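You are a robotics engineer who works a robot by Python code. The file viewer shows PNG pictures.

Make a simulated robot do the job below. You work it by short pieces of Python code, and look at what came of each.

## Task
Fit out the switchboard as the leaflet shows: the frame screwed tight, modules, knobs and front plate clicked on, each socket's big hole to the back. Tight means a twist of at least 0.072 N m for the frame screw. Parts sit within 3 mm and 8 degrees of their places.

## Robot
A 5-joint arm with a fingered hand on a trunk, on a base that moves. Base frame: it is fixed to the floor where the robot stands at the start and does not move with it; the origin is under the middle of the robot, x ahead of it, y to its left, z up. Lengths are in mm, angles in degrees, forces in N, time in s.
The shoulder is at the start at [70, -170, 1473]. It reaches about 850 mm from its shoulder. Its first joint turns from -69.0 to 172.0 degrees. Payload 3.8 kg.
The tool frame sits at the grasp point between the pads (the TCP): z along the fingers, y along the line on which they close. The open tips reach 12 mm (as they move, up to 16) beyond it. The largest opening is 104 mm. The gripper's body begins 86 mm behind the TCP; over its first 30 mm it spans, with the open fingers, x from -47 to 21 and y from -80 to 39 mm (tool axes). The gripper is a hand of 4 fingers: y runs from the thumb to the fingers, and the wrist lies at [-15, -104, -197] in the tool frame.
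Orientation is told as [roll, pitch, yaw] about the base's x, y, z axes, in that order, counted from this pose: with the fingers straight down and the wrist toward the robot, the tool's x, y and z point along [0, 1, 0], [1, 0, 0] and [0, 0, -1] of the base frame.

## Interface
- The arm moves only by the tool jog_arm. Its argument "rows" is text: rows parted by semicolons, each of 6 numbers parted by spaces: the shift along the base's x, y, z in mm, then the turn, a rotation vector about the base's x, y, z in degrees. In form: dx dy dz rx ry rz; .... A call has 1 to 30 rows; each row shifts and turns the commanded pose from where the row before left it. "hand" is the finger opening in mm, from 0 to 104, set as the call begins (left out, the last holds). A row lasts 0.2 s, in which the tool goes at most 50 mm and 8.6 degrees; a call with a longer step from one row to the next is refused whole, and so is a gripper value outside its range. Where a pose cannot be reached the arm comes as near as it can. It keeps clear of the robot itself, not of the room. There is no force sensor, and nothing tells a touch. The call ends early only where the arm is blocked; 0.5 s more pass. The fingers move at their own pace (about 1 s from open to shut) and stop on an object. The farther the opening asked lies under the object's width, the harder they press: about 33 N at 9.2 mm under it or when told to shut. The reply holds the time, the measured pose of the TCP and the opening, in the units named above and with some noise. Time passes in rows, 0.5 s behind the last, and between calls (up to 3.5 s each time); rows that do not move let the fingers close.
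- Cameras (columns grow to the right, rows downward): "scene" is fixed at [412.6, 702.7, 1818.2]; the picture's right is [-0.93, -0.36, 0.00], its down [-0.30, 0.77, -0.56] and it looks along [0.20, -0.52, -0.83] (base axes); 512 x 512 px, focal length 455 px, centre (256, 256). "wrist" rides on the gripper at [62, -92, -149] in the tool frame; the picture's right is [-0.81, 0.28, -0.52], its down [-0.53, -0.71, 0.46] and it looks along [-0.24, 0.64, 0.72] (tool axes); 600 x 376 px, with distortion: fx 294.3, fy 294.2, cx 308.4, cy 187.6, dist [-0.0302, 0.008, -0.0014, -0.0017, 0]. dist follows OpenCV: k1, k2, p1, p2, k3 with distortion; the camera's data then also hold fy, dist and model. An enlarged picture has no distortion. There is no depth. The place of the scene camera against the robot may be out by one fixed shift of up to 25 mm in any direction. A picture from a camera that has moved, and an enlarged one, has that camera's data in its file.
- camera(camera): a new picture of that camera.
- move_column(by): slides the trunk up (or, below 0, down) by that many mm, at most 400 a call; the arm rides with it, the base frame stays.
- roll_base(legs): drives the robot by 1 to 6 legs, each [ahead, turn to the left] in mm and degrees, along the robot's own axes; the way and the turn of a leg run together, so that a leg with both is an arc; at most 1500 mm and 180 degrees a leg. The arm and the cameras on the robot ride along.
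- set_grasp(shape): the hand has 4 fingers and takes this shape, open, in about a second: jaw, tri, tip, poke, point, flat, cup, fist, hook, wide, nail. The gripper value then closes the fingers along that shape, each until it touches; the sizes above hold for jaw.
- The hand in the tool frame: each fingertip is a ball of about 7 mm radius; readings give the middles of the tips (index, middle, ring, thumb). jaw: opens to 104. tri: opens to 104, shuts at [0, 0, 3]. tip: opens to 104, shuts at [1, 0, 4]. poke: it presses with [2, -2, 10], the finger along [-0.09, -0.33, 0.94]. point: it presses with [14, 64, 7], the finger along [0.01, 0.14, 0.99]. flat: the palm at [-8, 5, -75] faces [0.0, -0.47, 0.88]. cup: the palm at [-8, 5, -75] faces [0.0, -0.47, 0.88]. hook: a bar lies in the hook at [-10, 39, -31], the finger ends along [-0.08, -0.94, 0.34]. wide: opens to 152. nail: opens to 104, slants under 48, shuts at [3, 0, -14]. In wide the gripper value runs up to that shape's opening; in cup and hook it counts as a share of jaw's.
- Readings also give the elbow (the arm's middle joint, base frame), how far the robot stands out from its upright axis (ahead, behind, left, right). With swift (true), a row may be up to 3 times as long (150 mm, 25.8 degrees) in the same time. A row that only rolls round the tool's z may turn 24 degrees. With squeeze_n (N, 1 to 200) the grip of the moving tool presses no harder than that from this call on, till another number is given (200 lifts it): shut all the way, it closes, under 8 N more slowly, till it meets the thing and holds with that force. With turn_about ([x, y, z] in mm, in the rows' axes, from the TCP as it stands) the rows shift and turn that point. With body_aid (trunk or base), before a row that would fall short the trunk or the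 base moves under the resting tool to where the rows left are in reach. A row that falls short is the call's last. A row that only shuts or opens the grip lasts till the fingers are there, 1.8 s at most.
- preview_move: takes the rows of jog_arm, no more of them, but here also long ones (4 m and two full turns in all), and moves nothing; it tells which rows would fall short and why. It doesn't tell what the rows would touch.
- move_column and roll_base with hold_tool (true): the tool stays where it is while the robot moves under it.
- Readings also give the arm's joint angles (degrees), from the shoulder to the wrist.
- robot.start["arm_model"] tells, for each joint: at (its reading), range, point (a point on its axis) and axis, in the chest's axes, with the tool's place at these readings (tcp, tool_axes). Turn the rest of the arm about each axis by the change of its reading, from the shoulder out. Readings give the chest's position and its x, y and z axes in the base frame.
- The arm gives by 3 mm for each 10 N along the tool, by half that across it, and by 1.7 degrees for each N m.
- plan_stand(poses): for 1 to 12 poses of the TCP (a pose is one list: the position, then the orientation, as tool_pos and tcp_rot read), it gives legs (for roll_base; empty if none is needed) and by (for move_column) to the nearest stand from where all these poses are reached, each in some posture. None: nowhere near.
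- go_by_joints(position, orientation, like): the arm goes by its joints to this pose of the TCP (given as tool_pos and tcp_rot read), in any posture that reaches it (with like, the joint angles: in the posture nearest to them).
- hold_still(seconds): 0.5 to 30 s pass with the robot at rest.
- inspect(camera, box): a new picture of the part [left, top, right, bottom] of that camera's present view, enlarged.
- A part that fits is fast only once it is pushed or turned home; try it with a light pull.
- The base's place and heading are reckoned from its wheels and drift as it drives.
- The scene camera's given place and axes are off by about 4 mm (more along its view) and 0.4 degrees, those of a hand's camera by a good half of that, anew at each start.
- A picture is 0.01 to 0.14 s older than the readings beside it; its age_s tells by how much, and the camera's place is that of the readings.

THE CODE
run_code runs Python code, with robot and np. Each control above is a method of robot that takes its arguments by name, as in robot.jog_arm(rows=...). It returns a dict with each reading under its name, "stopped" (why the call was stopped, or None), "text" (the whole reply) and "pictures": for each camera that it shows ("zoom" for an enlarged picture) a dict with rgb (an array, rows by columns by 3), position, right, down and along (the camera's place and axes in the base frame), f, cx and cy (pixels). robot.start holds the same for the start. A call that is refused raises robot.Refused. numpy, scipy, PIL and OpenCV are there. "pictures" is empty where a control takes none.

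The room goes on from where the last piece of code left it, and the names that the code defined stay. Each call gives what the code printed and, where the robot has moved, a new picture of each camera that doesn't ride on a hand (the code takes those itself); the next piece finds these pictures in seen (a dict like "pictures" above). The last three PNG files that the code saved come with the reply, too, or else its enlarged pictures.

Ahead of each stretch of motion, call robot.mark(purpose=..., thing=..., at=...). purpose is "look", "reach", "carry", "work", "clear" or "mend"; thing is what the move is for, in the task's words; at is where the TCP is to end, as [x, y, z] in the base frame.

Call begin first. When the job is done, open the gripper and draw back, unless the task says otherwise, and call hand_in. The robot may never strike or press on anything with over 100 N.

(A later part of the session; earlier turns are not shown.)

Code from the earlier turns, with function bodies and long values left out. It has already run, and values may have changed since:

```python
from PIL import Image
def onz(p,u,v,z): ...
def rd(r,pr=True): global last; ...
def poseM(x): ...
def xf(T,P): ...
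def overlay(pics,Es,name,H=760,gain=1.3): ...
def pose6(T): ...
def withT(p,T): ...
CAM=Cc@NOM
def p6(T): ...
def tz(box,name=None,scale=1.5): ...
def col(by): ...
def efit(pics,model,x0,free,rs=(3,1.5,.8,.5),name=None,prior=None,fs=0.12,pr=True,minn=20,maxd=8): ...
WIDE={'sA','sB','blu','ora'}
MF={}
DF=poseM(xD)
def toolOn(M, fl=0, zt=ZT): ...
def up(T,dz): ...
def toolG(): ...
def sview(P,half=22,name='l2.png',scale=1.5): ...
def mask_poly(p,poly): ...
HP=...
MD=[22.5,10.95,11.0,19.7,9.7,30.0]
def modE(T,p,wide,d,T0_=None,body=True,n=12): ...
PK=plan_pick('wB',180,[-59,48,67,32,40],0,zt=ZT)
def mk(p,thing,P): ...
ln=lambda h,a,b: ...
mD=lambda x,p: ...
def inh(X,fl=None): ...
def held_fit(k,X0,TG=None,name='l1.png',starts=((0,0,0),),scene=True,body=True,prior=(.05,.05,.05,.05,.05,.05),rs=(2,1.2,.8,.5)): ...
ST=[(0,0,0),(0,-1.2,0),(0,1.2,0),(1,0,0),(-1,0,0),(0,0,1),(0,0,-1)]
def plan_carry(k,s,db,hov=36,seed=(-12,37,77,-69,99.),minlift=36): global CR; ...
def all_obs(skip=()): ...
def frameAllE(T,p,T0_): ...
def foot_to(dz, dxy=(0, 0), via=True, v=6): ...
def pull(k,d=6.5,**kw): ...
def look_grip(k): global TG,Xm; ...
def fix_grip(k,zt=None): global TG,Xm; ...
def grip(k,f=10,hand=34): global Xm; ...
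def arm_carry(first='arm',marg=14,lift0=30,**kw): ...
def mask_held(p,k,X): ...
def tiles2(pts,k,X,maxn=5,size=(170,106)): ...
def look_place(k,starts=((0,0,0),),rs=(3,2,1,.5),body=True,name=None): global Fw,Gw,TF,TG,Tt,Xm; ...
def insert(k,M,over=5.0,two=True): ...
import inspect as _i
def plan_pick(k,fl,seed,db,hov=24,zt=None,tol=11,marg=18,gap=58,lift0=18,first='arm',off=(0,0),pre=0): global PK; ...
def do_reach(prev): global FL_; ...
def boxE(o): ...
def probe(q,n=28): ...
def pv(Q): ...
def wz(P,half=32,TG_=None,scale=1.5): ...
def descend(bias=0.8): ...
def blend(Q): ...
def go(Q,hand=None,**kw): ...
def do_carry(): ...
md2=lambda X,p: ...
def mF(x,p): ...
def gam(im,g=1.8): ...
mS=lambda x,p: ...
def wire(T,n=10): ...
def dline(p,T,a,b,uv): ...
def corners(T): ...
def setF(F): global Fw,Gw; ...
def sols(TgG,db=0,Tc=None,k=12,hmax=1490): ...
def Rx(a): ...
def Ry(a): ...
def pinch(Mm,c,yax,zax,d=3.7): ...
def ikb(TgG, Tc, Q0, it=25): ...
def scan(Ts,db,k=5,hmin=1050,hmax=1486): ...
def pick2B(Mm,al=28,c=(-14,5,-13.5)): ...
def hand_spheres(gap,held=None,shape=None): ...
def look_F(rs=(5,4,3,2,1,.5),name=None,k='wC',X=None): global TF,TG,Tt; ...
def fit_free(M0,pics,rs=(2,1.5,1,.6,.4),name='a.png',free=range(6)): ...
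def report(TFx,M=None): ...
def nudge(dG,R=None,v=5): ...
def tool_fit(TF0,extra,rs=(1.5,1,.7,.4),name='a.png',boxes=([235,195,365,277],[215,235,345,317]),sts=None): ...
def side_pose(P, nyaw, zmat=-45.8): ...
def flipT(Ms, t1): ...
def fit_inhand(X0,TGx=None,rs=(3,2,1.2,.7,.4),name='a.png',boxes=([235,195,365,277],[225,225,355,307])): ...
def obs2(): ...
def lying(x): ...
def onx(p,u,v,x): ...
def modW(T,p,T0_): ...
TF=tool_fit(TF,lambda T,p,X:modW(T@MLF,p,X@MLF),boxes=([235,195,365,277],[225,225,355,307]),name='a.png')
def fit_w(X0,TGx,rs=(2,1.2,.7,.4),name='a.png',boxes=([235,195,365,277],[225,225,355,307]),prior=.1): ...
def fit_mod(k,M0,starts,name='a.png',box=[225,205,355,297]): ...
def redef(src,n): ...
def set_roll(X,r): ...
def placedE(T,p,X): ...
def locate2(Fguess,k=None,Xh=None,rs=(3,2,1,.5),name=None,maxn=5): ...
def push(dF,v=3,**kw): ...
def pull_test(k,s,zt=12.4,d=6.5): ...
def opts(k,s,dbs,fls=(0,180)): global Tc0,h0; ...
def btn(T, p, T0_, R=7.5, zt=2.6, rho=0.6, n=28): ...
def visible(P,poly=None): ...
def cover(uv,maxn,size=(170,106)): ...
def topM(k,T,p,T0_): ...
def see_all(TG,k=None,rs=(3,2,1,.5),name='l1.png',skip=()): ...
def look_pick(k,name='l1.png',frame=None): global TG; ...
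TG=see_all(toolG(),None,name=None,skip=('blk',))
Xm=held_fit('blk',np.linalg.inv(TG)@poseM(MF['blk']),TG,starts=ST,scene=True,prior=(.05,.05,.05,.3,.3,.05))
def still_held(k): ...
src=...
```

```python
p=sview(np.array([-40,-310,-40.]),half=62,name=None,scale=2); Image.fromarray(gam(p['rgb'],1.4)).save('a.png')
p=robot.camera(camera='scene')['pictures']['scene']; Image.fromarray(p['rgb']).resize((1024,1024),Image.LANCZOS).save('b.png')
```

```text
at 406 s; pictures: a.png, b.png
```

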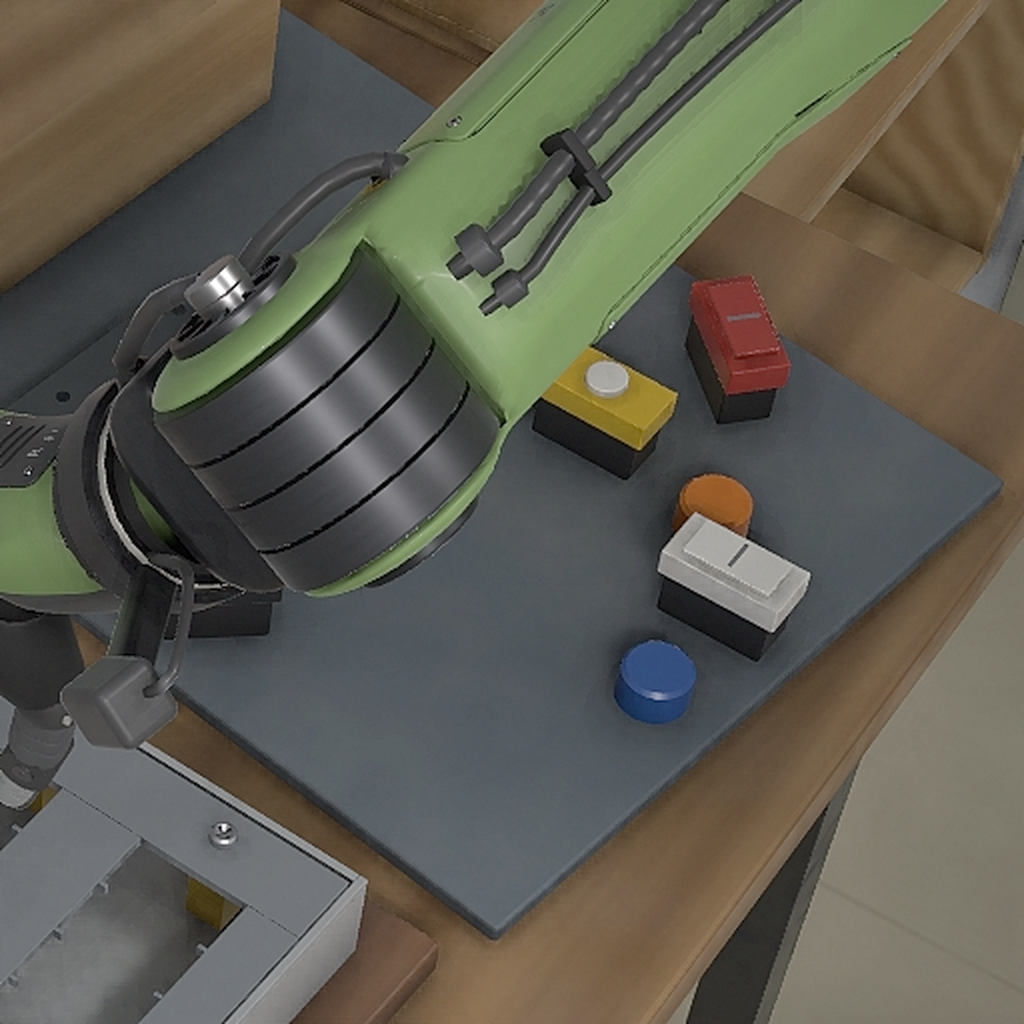

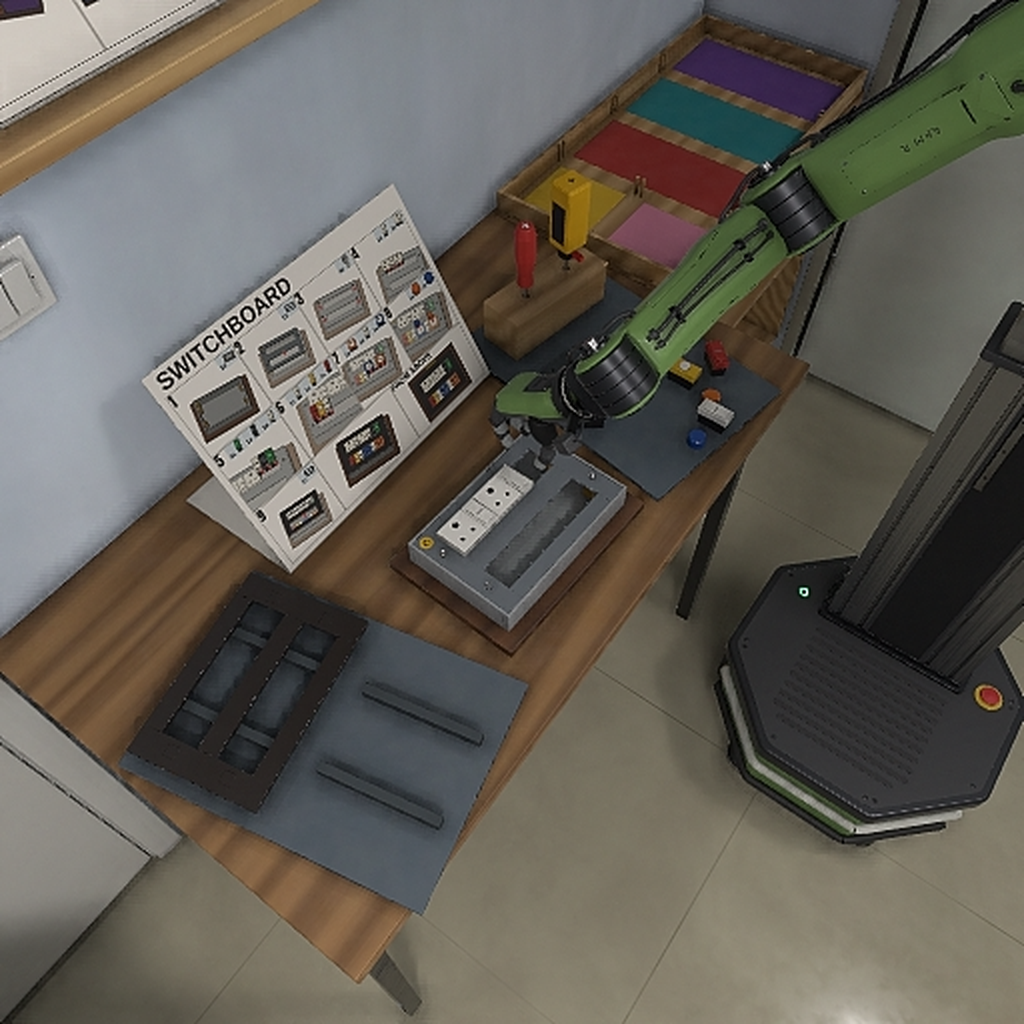

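```python
p=sview(np.array([15,-200,-35.]),half=16,name=None,scale=2); Image.fromarray(gam(p['rgb'],1.9)).save('a.png')
w=robot.camera(camera='wrist')['pictures']['wrist']; Image.fromarray(gam(w['rgb'],1.4)).resize((1500,940),Image.LANCZOS).save('b.png')
```

```text
at 406 s; pictures: a.png, b.png
```

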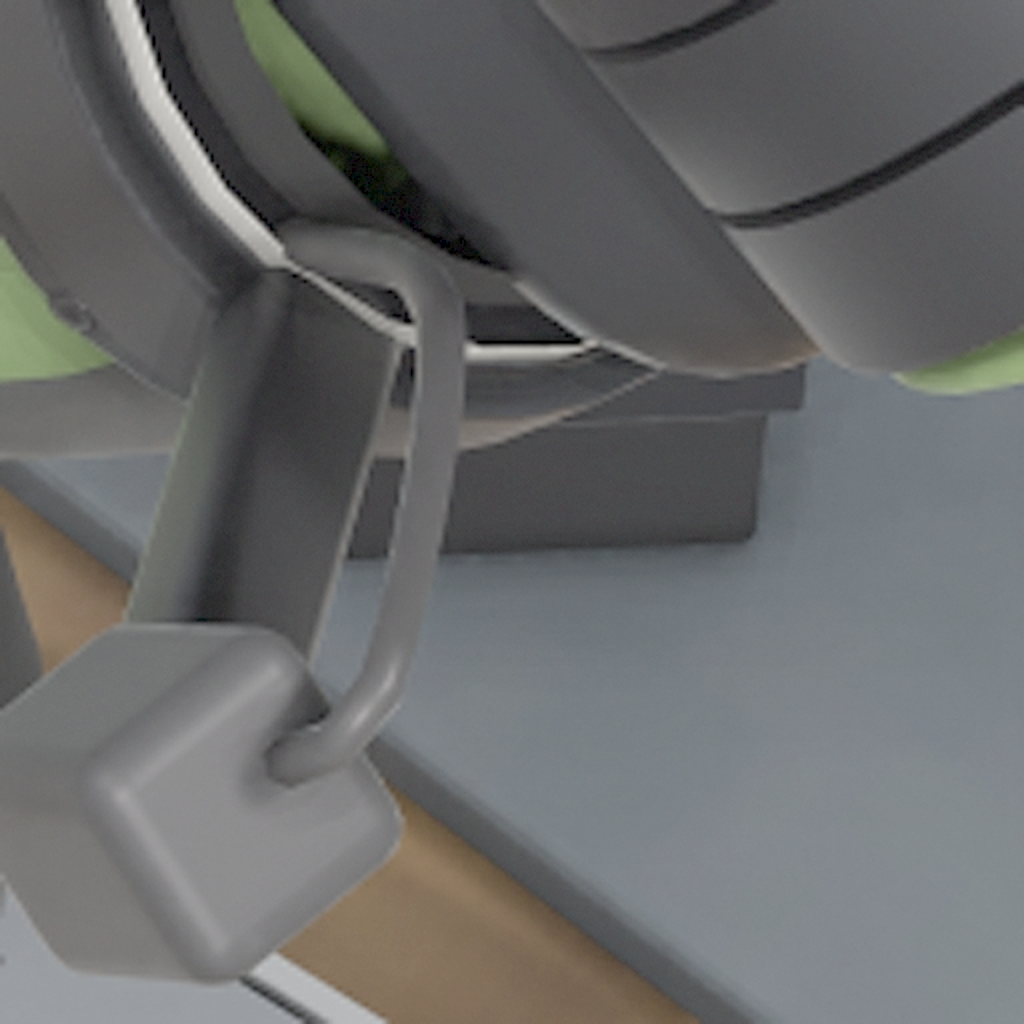

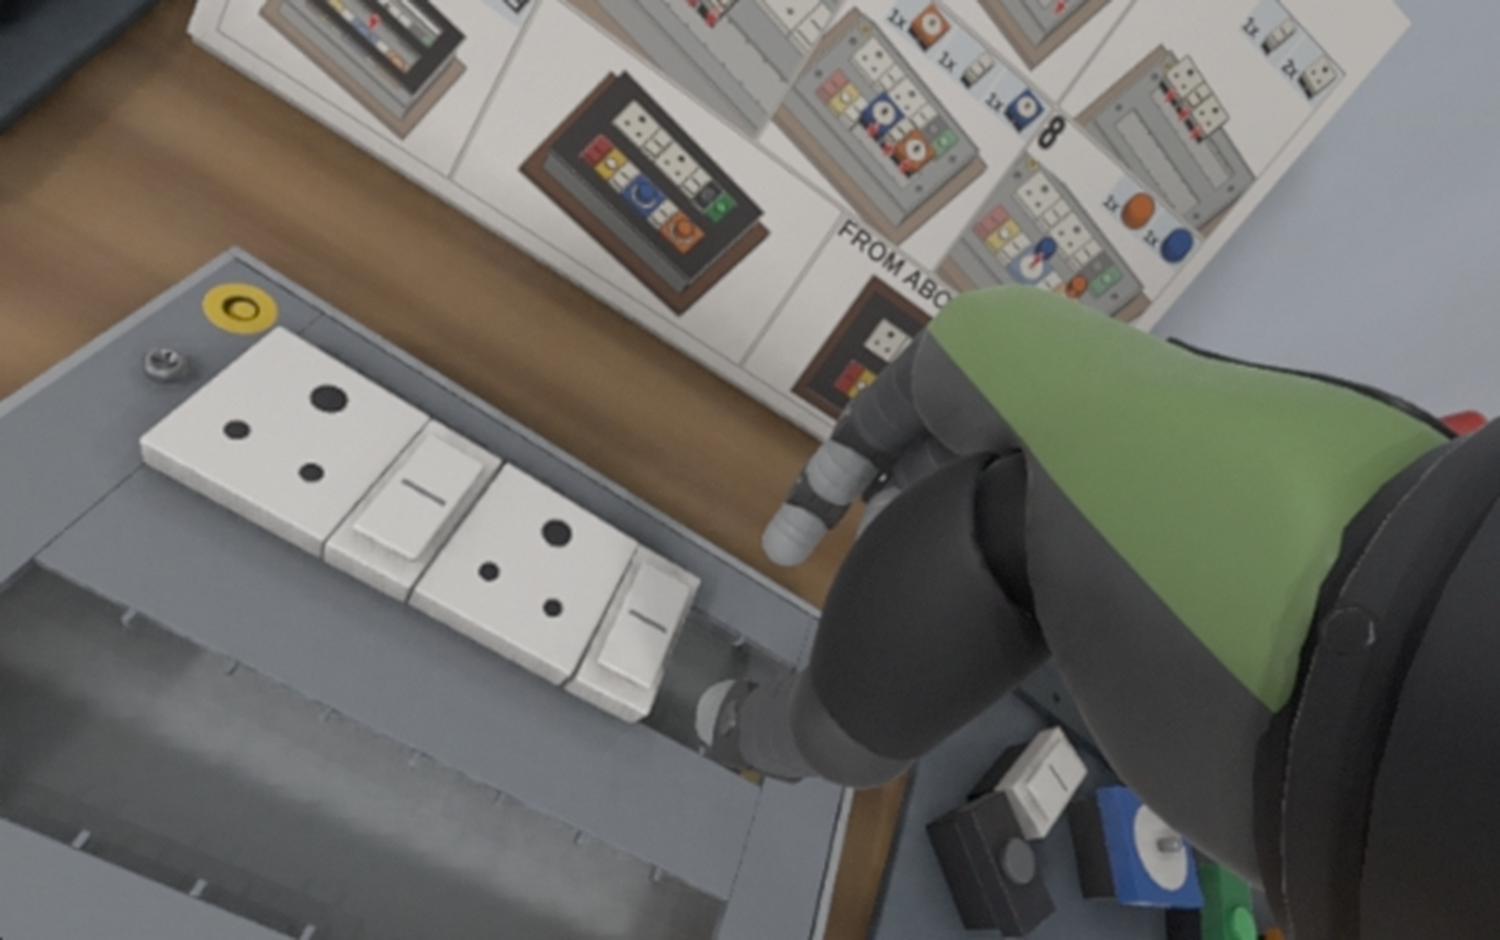

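```python
zb=withT(tz([365,280,485,376],None,1.5),TG@CAM); A=onz(p,752,540,-45.8); B=onz(p,440,553,-45.8); d=(B-A)/np.linalg.norm(B-A); yw=np.degrees(np.arctan2(d[1],d[0])); n=np.array([d[1],-d[0],0]); n*=np.sign(n@(A-p['position']))
c=A+19.5*d+9.5*n; print(A,B,yw,c); x0=np.r_[c[:2],-15.8,0,0,yw]; M0=poseM(x0)
md=lambda x,q:np.vstack([modE(poseM(x),q,False,MD,T0_=M0,n=20),btn(poseM(x),q,M0)])
x=efit([p,zb],md,x0,(0,1,5),rs=(3,2,1,.6)); MF['blk']=x; M1=poseM(MF['wD'])
overlay([p,zb],[np.vstack([md(x,q),modW(M1,q,M1)]) for q in(p,zb)],'a.png',H=700,gain=1.8)
ZT=-1.6; opts('blk','B5',range(-90,91,30))
```

```text
[   2.29 -218.94  -45.8 ] [  23.62 -201.62  -45.8 ] 39.08693402178876 [  23.42 -214.02  -45.8 ]
fit [  22.98 -212.78  -15.8     0.      0.     38.67] n 372 inl 177 rms 0.154 sd [0.03 0.04 0.18]
-90 [ -9  33  55 -25  62] h1511 m53 | - | [ 18  39  83 -98  81] h1270 m16
-60 [-18  37  66 -29  69] h1491 m47 | - | [ 10  38  81 -91  86] h1330 m24
-30 [-30  43  80 -34  79] h1451 m35 | - | [  4  38  80 -85  89] h1370 m29
0 - | - | [ -1  37  80 -81  92] h1401 m34
30 - | - | [ -6  37  80 -77  96] h1425 m38
60 - | - | [-11  38  80 -73  98] h1443 m41
90 - | - | [-16  38  81 -71 101] h1457 m44
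at 406 s; pictures: a.png
```

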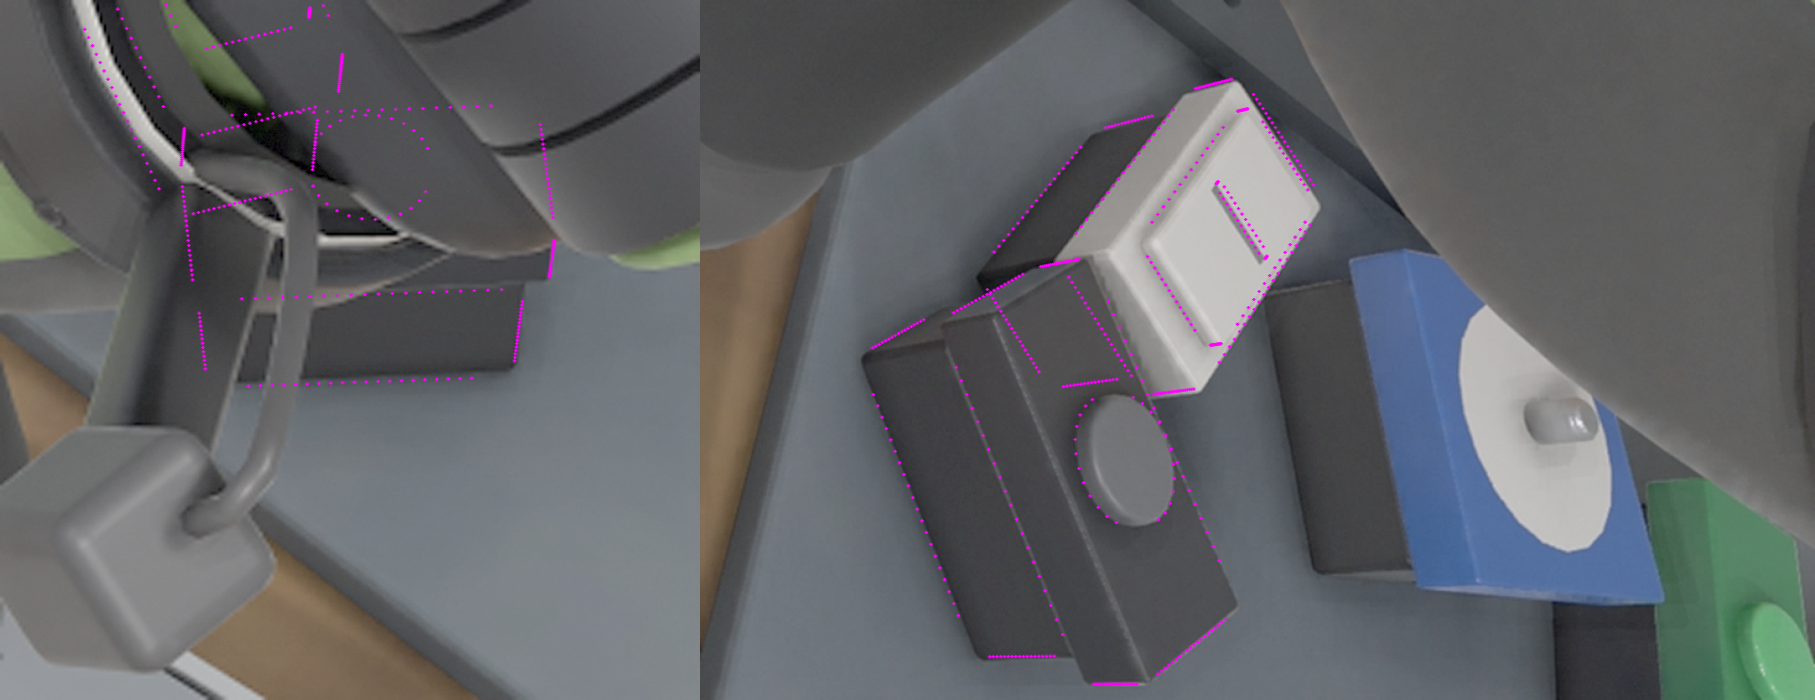

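```python
toolOn.__defaults__=(0,ZT)
opts('blk','B5',(-50,-40,-30),fls=(0,)); opts('grn','B6',(-60,-40,-20,0),fls=(0,))
P=plan_pick('blk',0,[-26,41,75,-32,75],-40,first='roll',hov=24)
```

```text
-50 [-22  38  70 -30  71] h1478 m44 | [  8  38  81 -89  87] h1342 m26
-40 [-26  40  75 -32  74] h1466 m40 | [  6  38  80 -87  88] h1356 m28
-30 [-30  43  80 -34  79] h1449 m35 | [  4  38  80 -85  89] h1368 m29
-60 [-35  41  81 -58 117] h1463 m31 | [  6  38  81 -87  88] h1358 m28
-40 [-39  43  83 -57 120] h1458 m27 | [  2  37  80 -83  91] h1381 m31
-20 [-43  44  86 -56 123] h1450 m22 | [ -1  37  80 -80  93] h1400 m34
0 [-48  46  89 -55 127] h1440 m17 | [ -5  37  80 -78  95] h1416 m37
[ -1.  38.  81. -82.  92.] [  26. -100.   85.] [ 0.  -0.5 -2.4]
[ -5.  39.  83. -77.  91.] [  26. -114.   73.] [-0.2 -0.9  2.4]
[ -9.  40.  85. -72.  89.] [  26. -126.   66.] [-0.3 -1.6  8. ]
[-13.  41.  86. -67.  87.] [  25. -137.   59.] [-0.4 -2.  13.5]
[-16.  41.  86. -61.  86.] [  25. -146.   50.] [-0.2 -2.1 18.8]
[-20.  43.  86. -55.  84.] [  25. -151.   48.] [ 0.2 -2.7 24.8]
[-24.  45.  88. -49.  82.] [  24. -158.   49.] [ 0.4 -3.5 31.6]
[-27.  46.  86. -42.  80.] [  23. -177.   36.] [ 0.3 -2.8 36.7]
[-30.  44.  81. -35.  79.] [  23. -212.    7.] [-0.1 -0.6 38.6]
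[-30.  44.  81. -35.  79.] [  23. -212.    7.] [-0.1 -0.6 38.6]
{'wD': 19, 'blk': 10}
roll {}
down {'wD': 19, 'blk': 10}
pre 37.0 post 0.0 ideal 37.0 pick [-26.  40.  75. -32.  74.] hover [-30.  44.  81. -35.  79.] [  23.45 -212.4     6.57   -0.07   -0.6    38.61] grasp [  23.53 -212.34  -17.4    -0.     -0.01   38.67]
at 406 s; pictures: none, as the robot has not moved
```

```python
_mk=mk; MEND=False
def mk(purpose,thing,P): return _mk('mend' if MEND else purpose,thing,P)
MEND=True; do_reach('black module'); look_pick('blk')
```

```text
t 406.3 tcp [650.3, 56.6, 902.7] [-0.1, -0.9, -16.4] gap 55.8 q [ -1.   37.9  81.3 -81.7  92. ] base [43.8, -179.1, 75.3] chest [41.6, -177.7, 1429.4]  
t 407.4 tcp [649.3, 56.0, 939.1] [0.0, -0.9, -16.5] gap 55.6 q [ -1.1  37.9  81.4 -81.8  92.1] base [43.8, -179.1, 75.3] chest [42.4, -178.9, 1465.4]  
t 408.2 tcp [640.0, 6.0, 942.8] [0.5, -0.9, -16.6] gap 55.6 q [ -1.2  37.9  81.4 -81.8  92.1] base [31.7, -220.8, 75.3] chest [28.0, -230.5, 1465.7]  
t 410.8 tcp [610.7, -93.1, 859.4] [-0.3, -0.8, 24.3] gap 55.6 q [-29.1  43.6  80.9 -34.8  78.6] base [31.8, -220.4, 75.3] chest [30.5, -218.1, 1464.8]  
   cmd [610.37 -93.31 860.83  -0.44  -0.87  24.49] dq [ 0.42 -0.32 -0.53  0.34 -0.13]
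['wD', 'blk', 'blu'] fit [-0.44 -1.76 -2.29  0.29  0.63  0.02] [453, 449, 432]
read [  24.58 -215.21    2.47    0.22   -0.55   38.28] 
seen [  24.96 -213.42    4.76   -0.39   -0.86   38.26] 
goal [  23.53 -212.34  -17.4     0.      0.     38.67]
at 411 s; pictures: scene, l1.png
```

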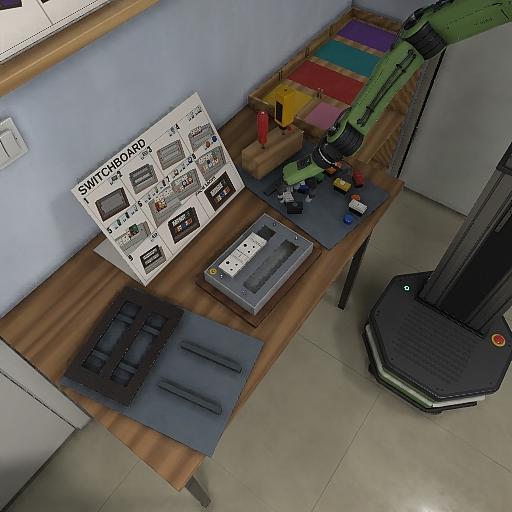

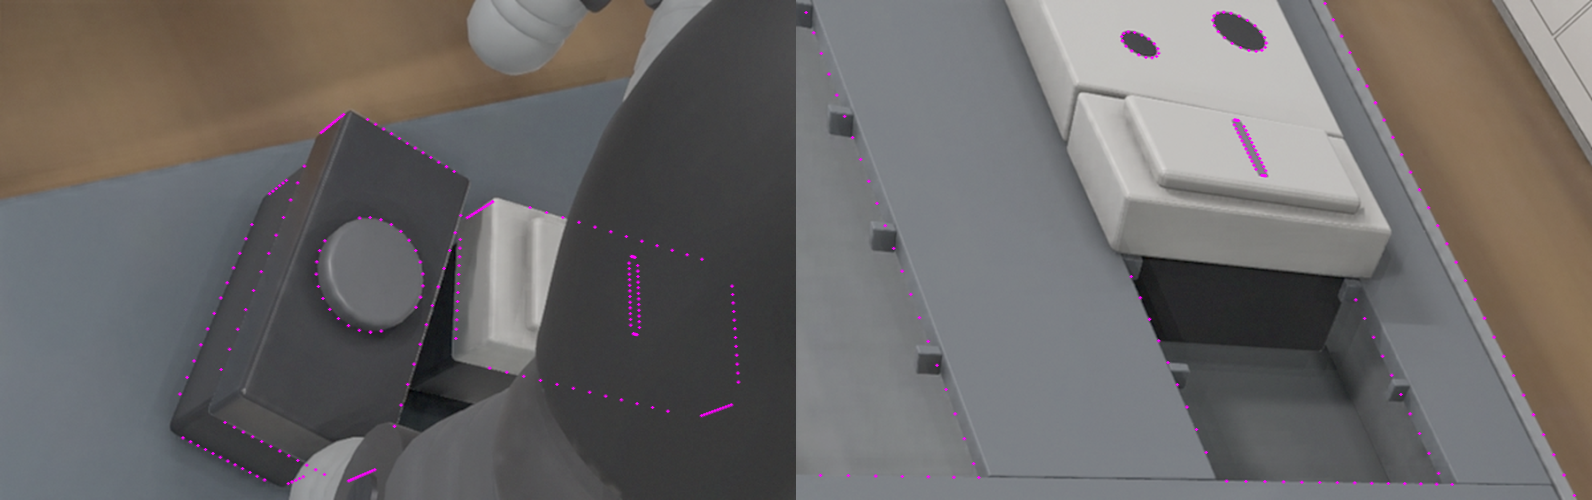

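```python
def refit_mod(k,TG_=None,name=None):
    M0=poseM(MF[k]); ps=[sview(MF[k][:3]-[0,0,10],half=16,name=None,scale=2)]
    if TG_ is not None: ps.append(withT(mask_poly(tz([235,200,355,300],None,1.5),HP),TG_@CAM))
    md=lambda x,q:np.vstack([modE(poseM(x),q,k in WIDE,MD,T0_=M0,n=20)]+topM(k,poseM(x),q,M0)); MF[k]=efit(ps,md,MF[k],(0,1,5),rs=(1.5,1,.6),name=name)
refit_mod('blk',TG,'a.png'); PK['Tp']=toolOn(poseM(MF['blk']),0,ZT); descend(0.3); look_grip('blk')
```

```text
fit [  23.14 -212.94  -15.8     0.      0.     39.37] n 362 inl 247 rms 0.126 sd [0.02 0.03 0.12]
end [  23.62 -212.54  -17.72   -0.08   -0.45   39.29]
t 411.9 tcp [611.0, -90.4, 838.8] [-0.1, -0.4, 25.4] gap 55.6 q [-25.7  40.6  75.1 -30.8  73.9] base [31.8, -220.4, 75.3] chest [30.5, -218.2, 1464.8]  
   cmd [609.37 -90.73 836.71   0.15  -0.48  25.36] dq [-0.08  0.2   0.39 -0.37 -0.16]
['blk', 'blu'] fit [ 1.28 -1.12 -0.71  0.21  0.42  0.08] [403, 394, 394]
read [  24.89 -212.94  -16.71    0.23   -0.26   39.56] 
seen [  23.73 -211.87  -16.01   -0.2    -0.46   39.49] 
goal [  23.68 -212.5   -17.4     0.      0.     39.37]
n 123 sd [0.1  0.09 0.19 0.1  0.04 0.12]
by neighbours [-0.43 -0.46  0.22  0.2   0.46 -0.12] own [-0.56 -0.55  0.47  0.57  0.44 -0.12]
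at 412 s; pictures: scene, a.png, l1.png
```

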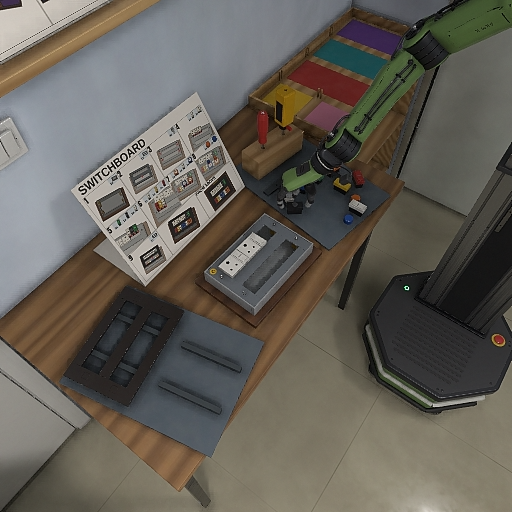

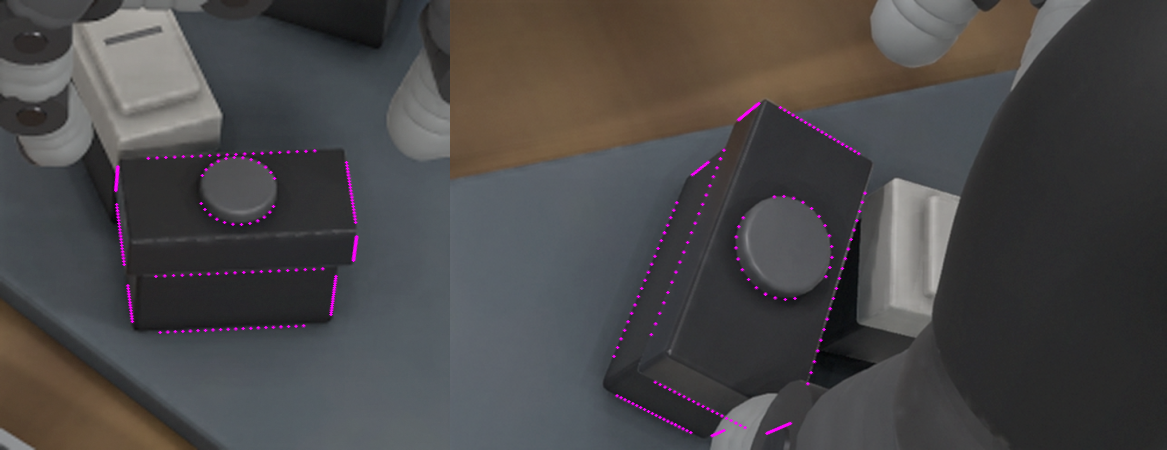

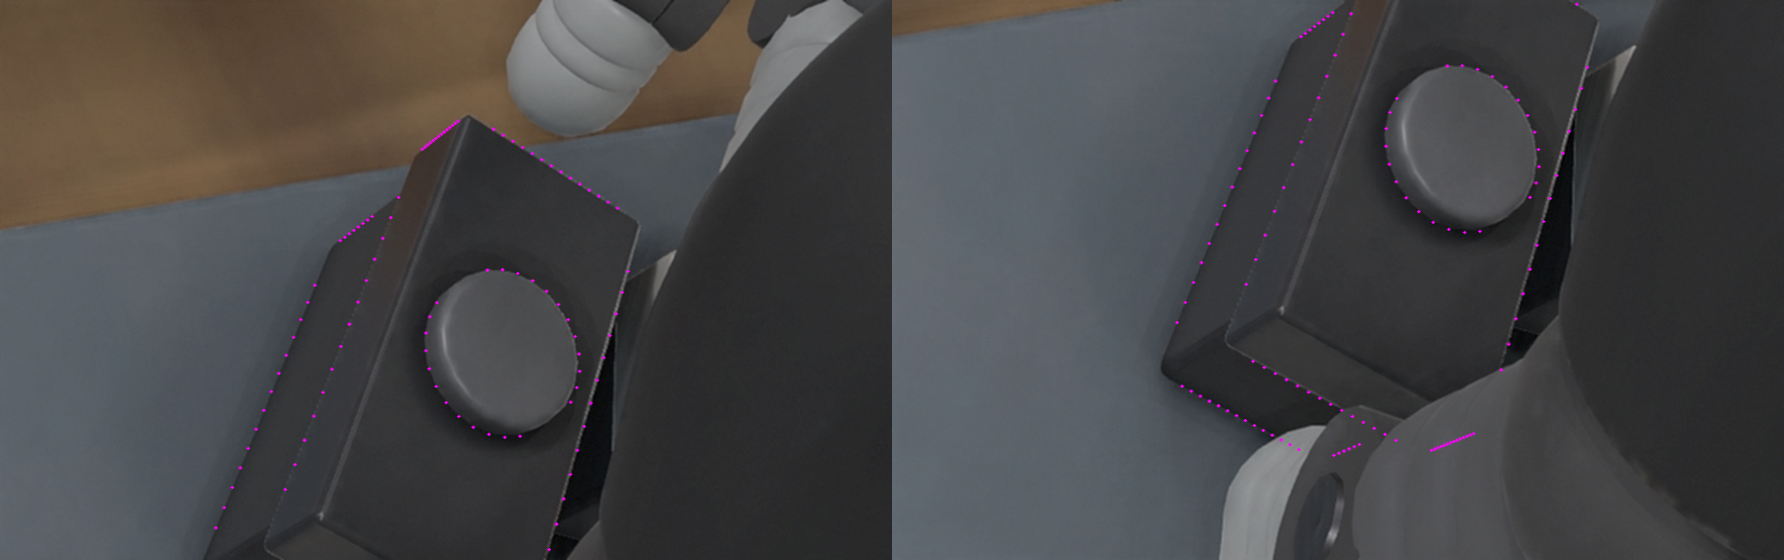

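```python
col(-1.6); TG=up(TG,-1.6); Xm=np.linalg.inv(TG)@poseM(MF['blk'])
def grip(k,f=10,hand=36):
    global Xm,TG
    r=rd(robot.jog_arm(rows='0 0 0 0 0 0',hand=hand,squeeze_n=f)); print(r['fingertips']); TG=see_all(toolG(),None,name=None,skip=(k,))
    Xm=held_fit(k,np.linalg.inv(TG)@poseM(MF[k]),TG,starts=ST,scene=True,prior=(.05,.05,.05,.3,.3,.05)); print('in hand',inh(Xm),p6(TG@Xm))
grip('blk'); plan_carry('blk','B5',0,minlift=36); arm_carry('arm',marg=18,lift0=42)
```

```text
t 412.5 tcp [611.6, -90.2, 836.1] [-0.1, -0.5, 25.6] gap 55.6 q [-25.3  40.3  74.3 -30.3  73.5] base [31.8, -220.4, 75.3] chest [30.5, -218.1, 1464.7]  
t 413.6 tcp [611.6, -90.3, 836.2] [-0.1, -0.5, 25.6] gap 41.4 q [-25.3  40.3  74.3 -30.3  73.6] base [31.8, -220.4, 75.3] chest [30.6, -218.2, 1464.7]  
[[-0.2, 26.5, 3.8], [-8.8, -3.0, -50.7], [-25.0, -7.5, -57.9], [0.2, -28.9, 2.2]]
['blu'] fit [-0.18 -0.83 -2.75  0.09  0.22 -0.08] [222, 220, 220]
n 180 sd [0.03 0.05 0.06 0.1  0.13 0.14]
in hand [-0.66 -0.14  2.79  0.76  0.93  0.  ] [  23.45 -213.54  -15.53    0.79    0.58   39.67]
lift 22.0 then -128.3 h place 1336 [  7.  39.  85. -93.  87.] [ 27.36 -62.96  44.13  -0.99  -1.66  -3.21]
[-29.  43.  80. -33.  77.] [  24. -213.   24.] [-0.  -0.8 39.6]
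[-27.  43.  83. -41.  80.] [  24. -198.   36.] [-0.4 -1.1 34. ]
[-24.  43.  85. -50.  83.] [  25. -187.   48.] [-1.  -1.3 27.8]
[-21.  42.  86. -58.  86.] [  25. -175.   59.] [-1.5 -1.6 21.4]
[-17.  41.  87. -66.  88.] [  25. -159.   75.] [-1.8 -2.1 15.4]
[-12.  41.  88. -73.  89.] [  26. -138.   95.] [-1.8 -2.6 10. ]
[ -6.  40.  88. -81.  89.] [  26. -114.  118.] [-1.7 -2.8  5. ]
[  0.  40.  87. -87.  88.] [ 27. -89. 144.] [-1.4 -2.5  0.5]
[  7.  39.  85. -93.  87.] [ 27. -63. 172.] [-1.  -1.7 -3.2]
[  7.  39.  85. -93.  87.] [ 27. -63. 172.] [-1.  -1.7 -3.2]
{'wD': 13}
at 414 s; pictures: scene, l1.png
```

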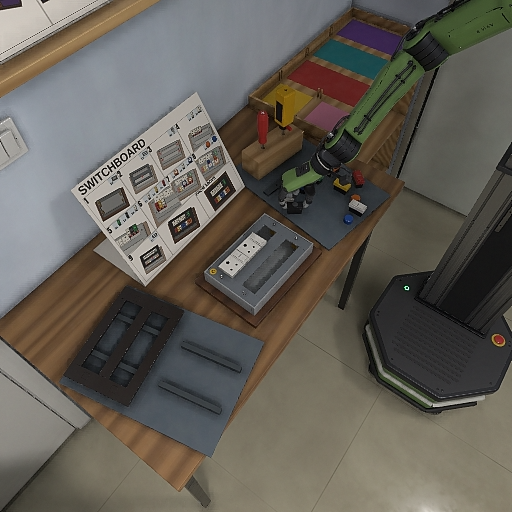

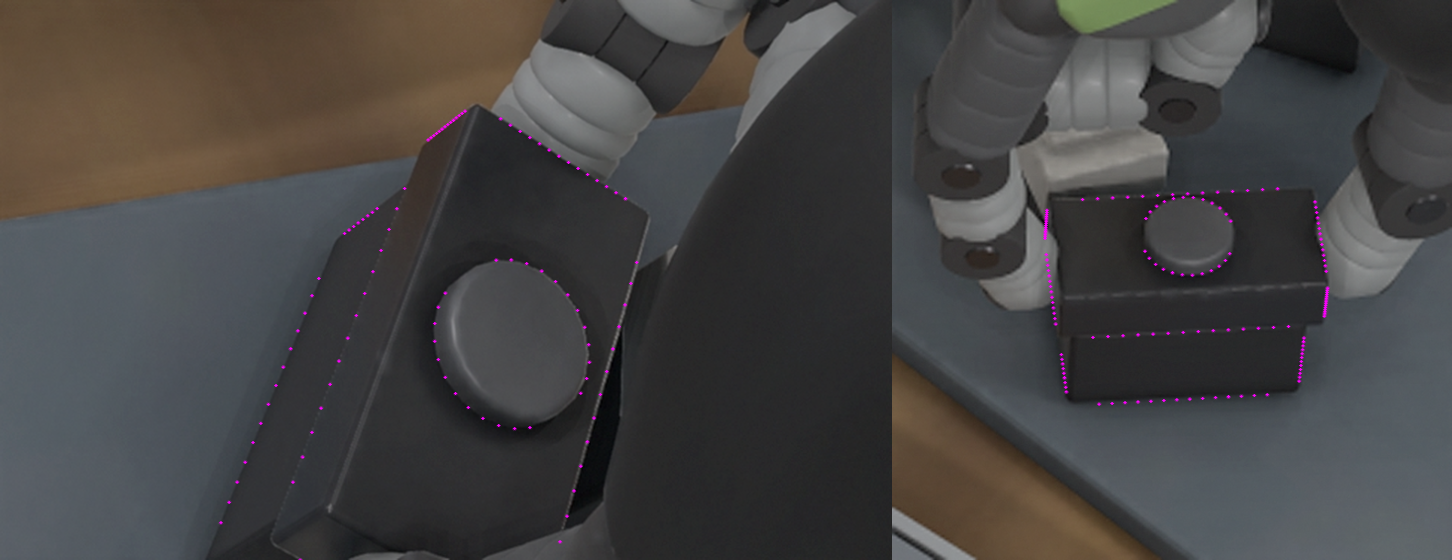

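```python
src=_i.getsource(do_carry).replace("if CR['db'] and CR['first']=='arm':","still_held(CR['k'])\n    if CR['db'] and CR['first']=='arm':"); redef(src,'dc4')
plan_carry('blk','B5',40,minlift=36); arm_carry('roll',marg=18,lift0=42); do_carry(); M=look_place('blk',starts=ST,rs=(5,4,3,2,1,.5),name='a.png')
```

```text
lift 22.0 then -81.8 h place 1382 [ -1.  39.  85. -86.  92.] [ 27.34 -62.97  44.09  -0.93  -1.83  -3.18]
[-29.  43.  80. -33.  77.] [  25. -173.   24.] [-0.  -0.8 39.6]
[-27.  43.  81. -40.  80.] [  25. -167.   28.] [-0.4 -0.5 33.6]
[-25.  42.  83. -47.  84.] [  25. -160.   35.] [-0.8 -0.4 27.6]
[-22.  42.  84. -54.  86.] [  25. -151.   43.] [-1.1 -0.6 21.8]
[-19.  41.  85. -61.  89.] [  26. -138.   55.] [-1.2 -1.1 16.3]
[-16.  40.  86. -67.  90.] [  26. -122.   69.] [-1.3 -1.5 11. ]
[-11.  40.  86. -74.  91.] [  26. -104.   86.] [-1.2 -1.9  5.9]
[ -6.  39.  86. -80.  92.] [ 27. -83. 105.] [-1.1 -2.   1.2]
[ -1.  39.  85. -86.  92.] [ 27. -63. 126.] [-0.9 -1.8 -3.2]
[ -1.  39.  85. -86.  92.] [ 27. -63. 126.] [-0.9 -1.8 -3.2]
{'box': 17}
roll {'box': 21, 'wD': 13}
t 414.6 tcp [611.8, -90.4, 858.4] [0.0, -0.7, 25.4] gap 39.5 q [-26.   40.9  75.6 -31.1  74.3] base [31.8, -220.4, 75.3] chest [31.3, -218.6, 1484.0]  
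n 120 sd [0.14 0.09 0.2  0.11 0.18 0.13]
held [ 0.14  0.   -0.73 -0.14 -0.04  0.08]
t 415.9 tcp [610.6, -90.9, 873.0] [-0.1, -0.9, 25.5] gap 39.5 q [-28.5  43.   79.8 -33.4  76.9] base [31.8, -220.4, 75.3] chest [31.0, -218.7, 1484.0]  
   cmd [610.87 -90.77 875.2   -0.09  -0.99  25.47] dq [ 0.07 -0.14 -0.07 -0.   -0.25]
t 417.3 tcp [621.1, -51.0, 874.1] [-0.2, -0.9, 25.5] gap 39.5 q [-28.5  43.   79.7 -33.4  76.9] base [41.2, -181.2, 75.6] chest [41.7, -180.3, 1484.2]  
t 419.6 tcp [649.3, 53.4, 976.6] [-0.9, -1.8, -17.4] gap 39.5 q [ -0.9  38.8  84.8 -86.5  92.1] base [41.2, -181.4, 75.6] chest [41.5, -180.1, 1484.2]  
   cmd [650.22  53.63 977.88  -0.85  -2.02 -17.3 ] dq [ 0.11 -0.14  0.07 -0.25 -0.03]
n 132 sd [0.13 0.09 0.18 0.12 0.18 0.13]
held [ 0.1   0.07 -0.71 -0.09 -0.04 -0.05]
t 421.1 tcp [648.8, 54.2, 895.6] [-0.9, -1.9, -17.3] gap 39.5 q [ -0.9  38.9  85.  -86.6  92. ] base [41.2, -181.4, 75.6] chest [41.5, -181.3, 1400.9]  
frame fit [ 0.1   0.47 -0.59  0.06  0.05  0.1 ] inl [402, 393, 391]
n 203 sd [0.08 0.05 0.11 0.18 0.18 0.11]
in hand [-0.63 -0.06  2.07  1.19  1.16 -0.3 ] 
module [ 34.62 -56.15  42.92   0.35  -0.44  -0.62] foot [ 34.85 -55.96  12.92] slot [ 36.   -56.25]
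at 421 s; pictures: scene, a.png, l1.png
```

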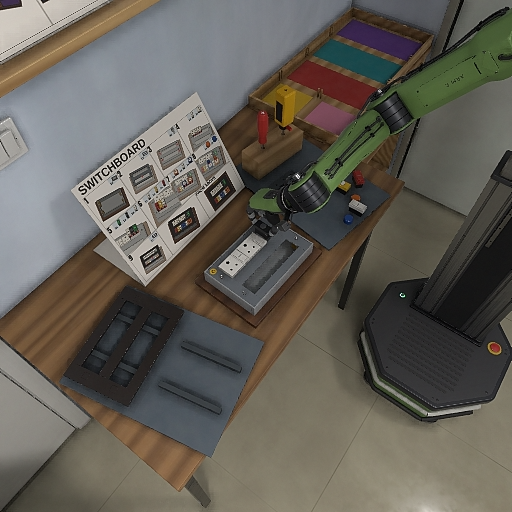

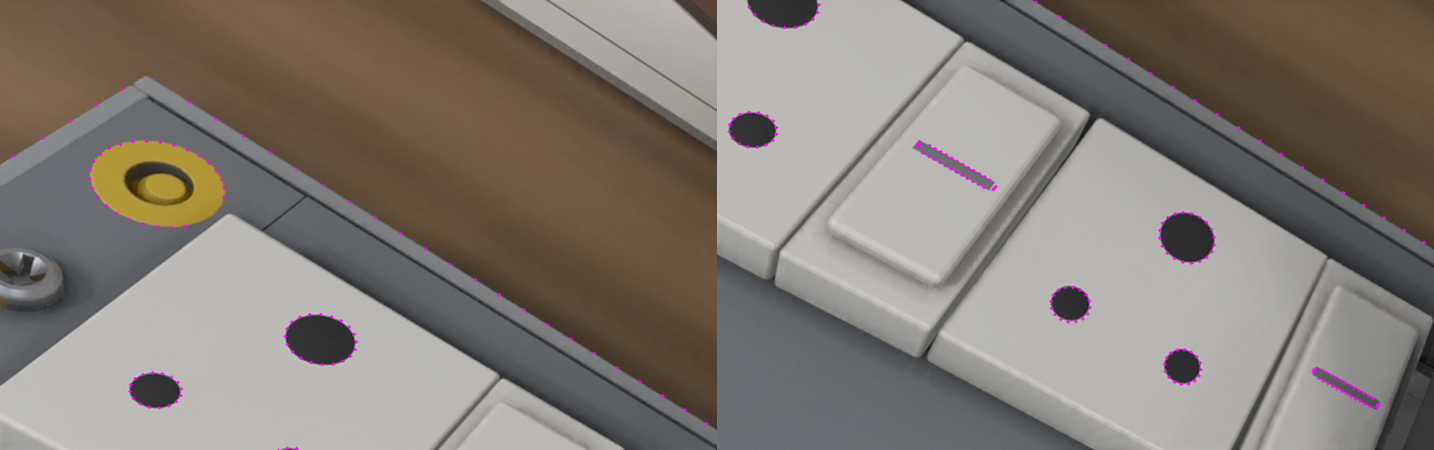

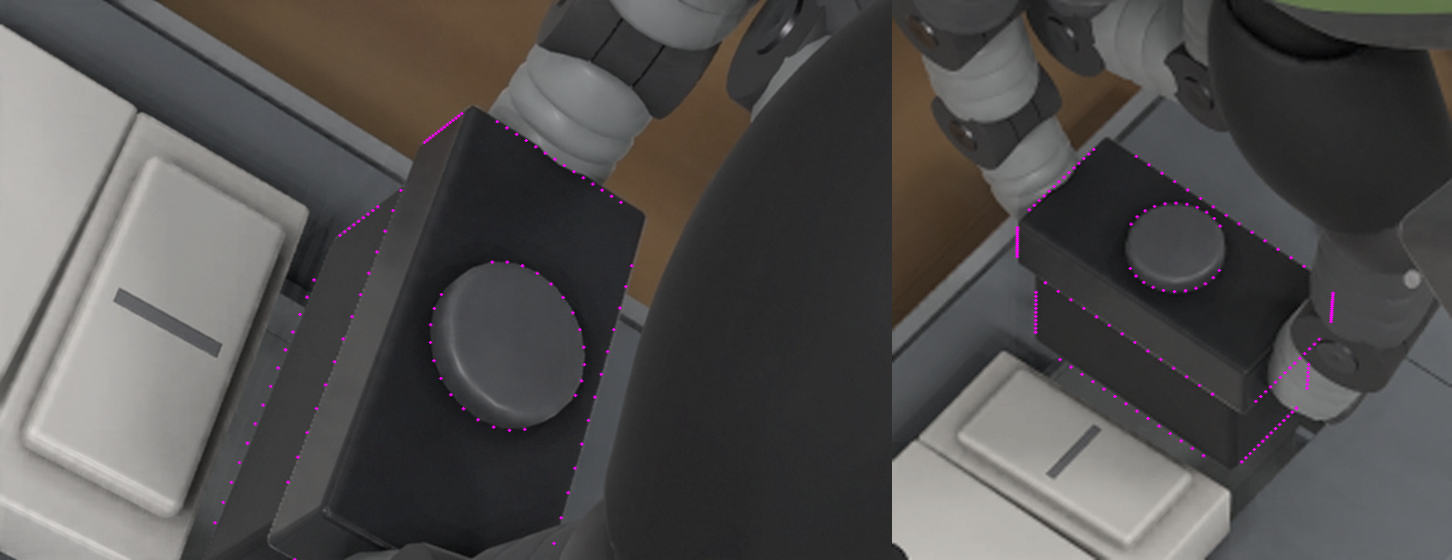

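```python
MEND=False; mk('carry','black module to its slot',CR['Tg'][:3,3])
src=_i.getsource(foot_to).replace("lean=0):","lean=0,yaw=0):").replace("Rx(lean)","Rx(lean)@Rz(yaw)"); redef(src,'ft3')
foot_to(22,(0,-.15),lean=1,yaw=.5); M=look_place('blk',starts=ST,rs=(2,1.5,1,.5),keep=True)
```

```text
end module [ 35.94 -56.91  33.     0.98  -0.13   0.5 ]
t 422.0 tcp [649.9, 53.3, 887.0] [-0.1, -1.7, -16.1] gap 39.5 q [ -1.8  38.7  83.8 -83.4  92.2] base [41.2, -181.4, 75.6] chest [42.0, -181.0, 1400.9]  
   cmd [650.78  52.68 885.85  -0.28  -1.66 -16.15] dq [-0.23  0.06  0.08  0.2   0.27]
frame fit [-0.84  0.28 -0.92  0.05  0.11 -0.18] inl [370, 369, 368]
n 145 sd [0.07 0.06 0.11 0.08 0.23 0.13]
in hand [-0.52 -0.11  1.94  1.18  1.33 -0.45] 
module [ 36.43 -57.57  32.3    1.11  -0.     0.45] foot [ 36.43 -57.     2.3 ] slot [ 36.   -56.25]
at 422 s; pictures: scene, l1.png
```

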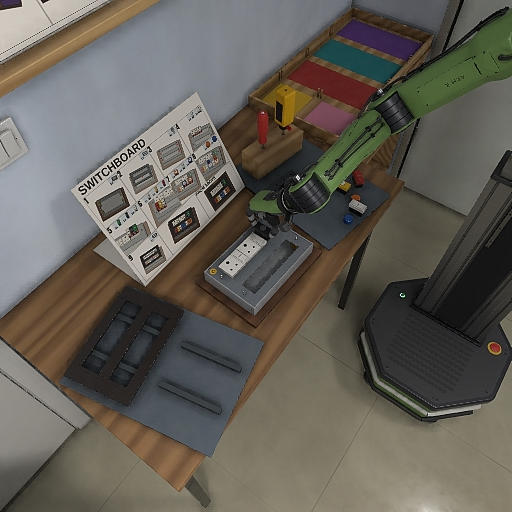

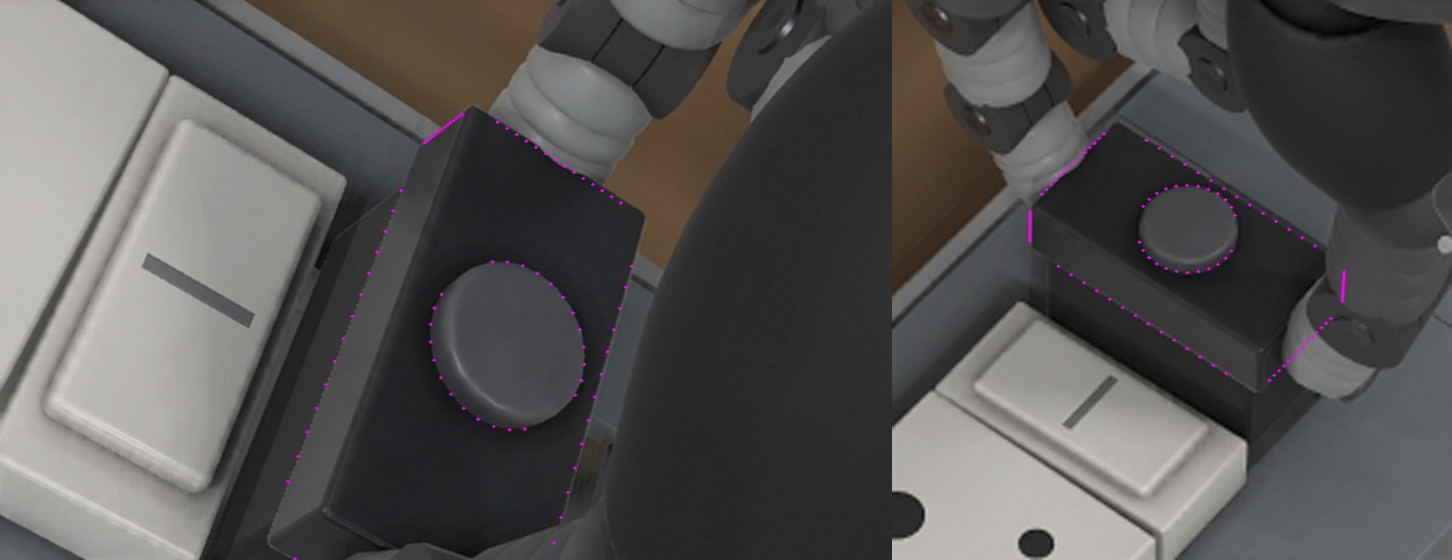

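```python
foot_to(13.5,(0,-.1),lean=1,yaw=.5,v=4); M=look_place('blk',starts=ST,rs=(2,1.5,1,.5),keep=True)
```

```text
end module [ 36.31 -56.93  24.49   1.12   0.59   0.52]
t 422.9 tcp [651.7, 54.0, 879.5] [0.0, -1.1, -16.2] gap 39.5 q [ -1.3  38.1  82.1 -82.   91.9] base [41.2, -181.4, 75.6] chest [41.9, -181.4, 1400.9]  
   cmd [650.93  52.23 877.63  -0.1   -1.12 -16.12] dq [ 0.04 -0.01  0.03 -0.05  0.04]
frame fit [ 0.79 -1.08  0.69 -0.   -0.04  0.04] inl [356, 355, 351]
n 140 sd [0.09 0.06 0.13 0.08 0.21 0.11]
in hand [-0.5  -0.1   2.    1.19  1.26 -0.48] 
module [ 35.94 -56.59  24.95   1.23   0.62   0.31] foot [ 35.61 -55.94  -5.04] slot [ 36.   -56.25]
at 423 s; pictures: scene, l1.png
```

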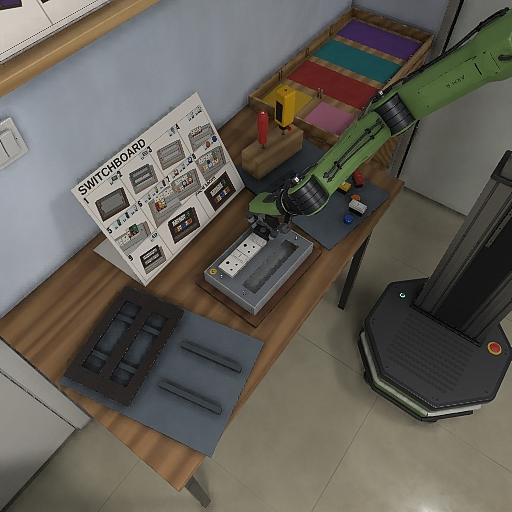

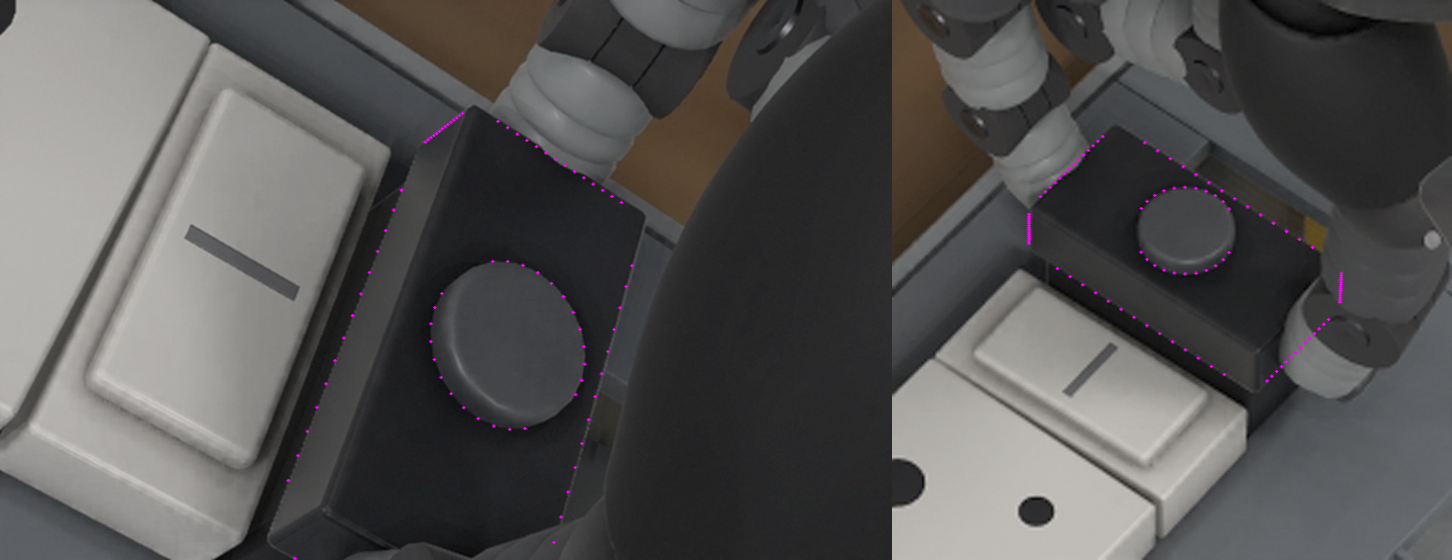

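```python
mk('work','black module',xf(DF,[36,-56.3,22])); push([.3,-.9,-10],v=4); M=look_place('blk',starts=[(0,0,0),(0,0,-1.5),(0,0,1.5)],rs=(2,1.5,1,.5),keep=True); print(pose6(TF),last['fingertips'])
```

```text
t 423.8 tcp [651.1, 53.6, 868.5] [-0.2, -0.5, -16.1] gap 39.9 q [ -0.8  37.5  79.9 -80.3  91.5] base [41.2, -181.4, 75.6] chest [41.2, -181.2, 1400.9]  
   cmd [650.54  51.76 868.26   0.05  -0.56 -16.08] dq [ 0.3  -0.02 -0.26 -0.22 -0.28]
frame fit [ 0.31 -0.31 -1.32  0.07 -0.03  0.13] inl [352, 350, 346]
n 144 sd [0.08 0.07 0.13 0.08 0.29 0.17]
in hand [-0.17 -0.47  1.93  1.21  0.67  0.47] 
module [ 37.1  -57.43  15.98   1.08   0.53   1.33] foot [ 36.81 -56.87 -14.01] slot [ 36.   -56.25]
[ 37.96 -56.95  14.05  -0.13  -0.14   0.86] [[1.1, 25.2, 3.6], [-7.4, -2.6, -58.1], [-26.1, -3.4, -65.7], [0.2, -28.9, 2.2]]
at 424 s; pictures: scene, l1.png
```

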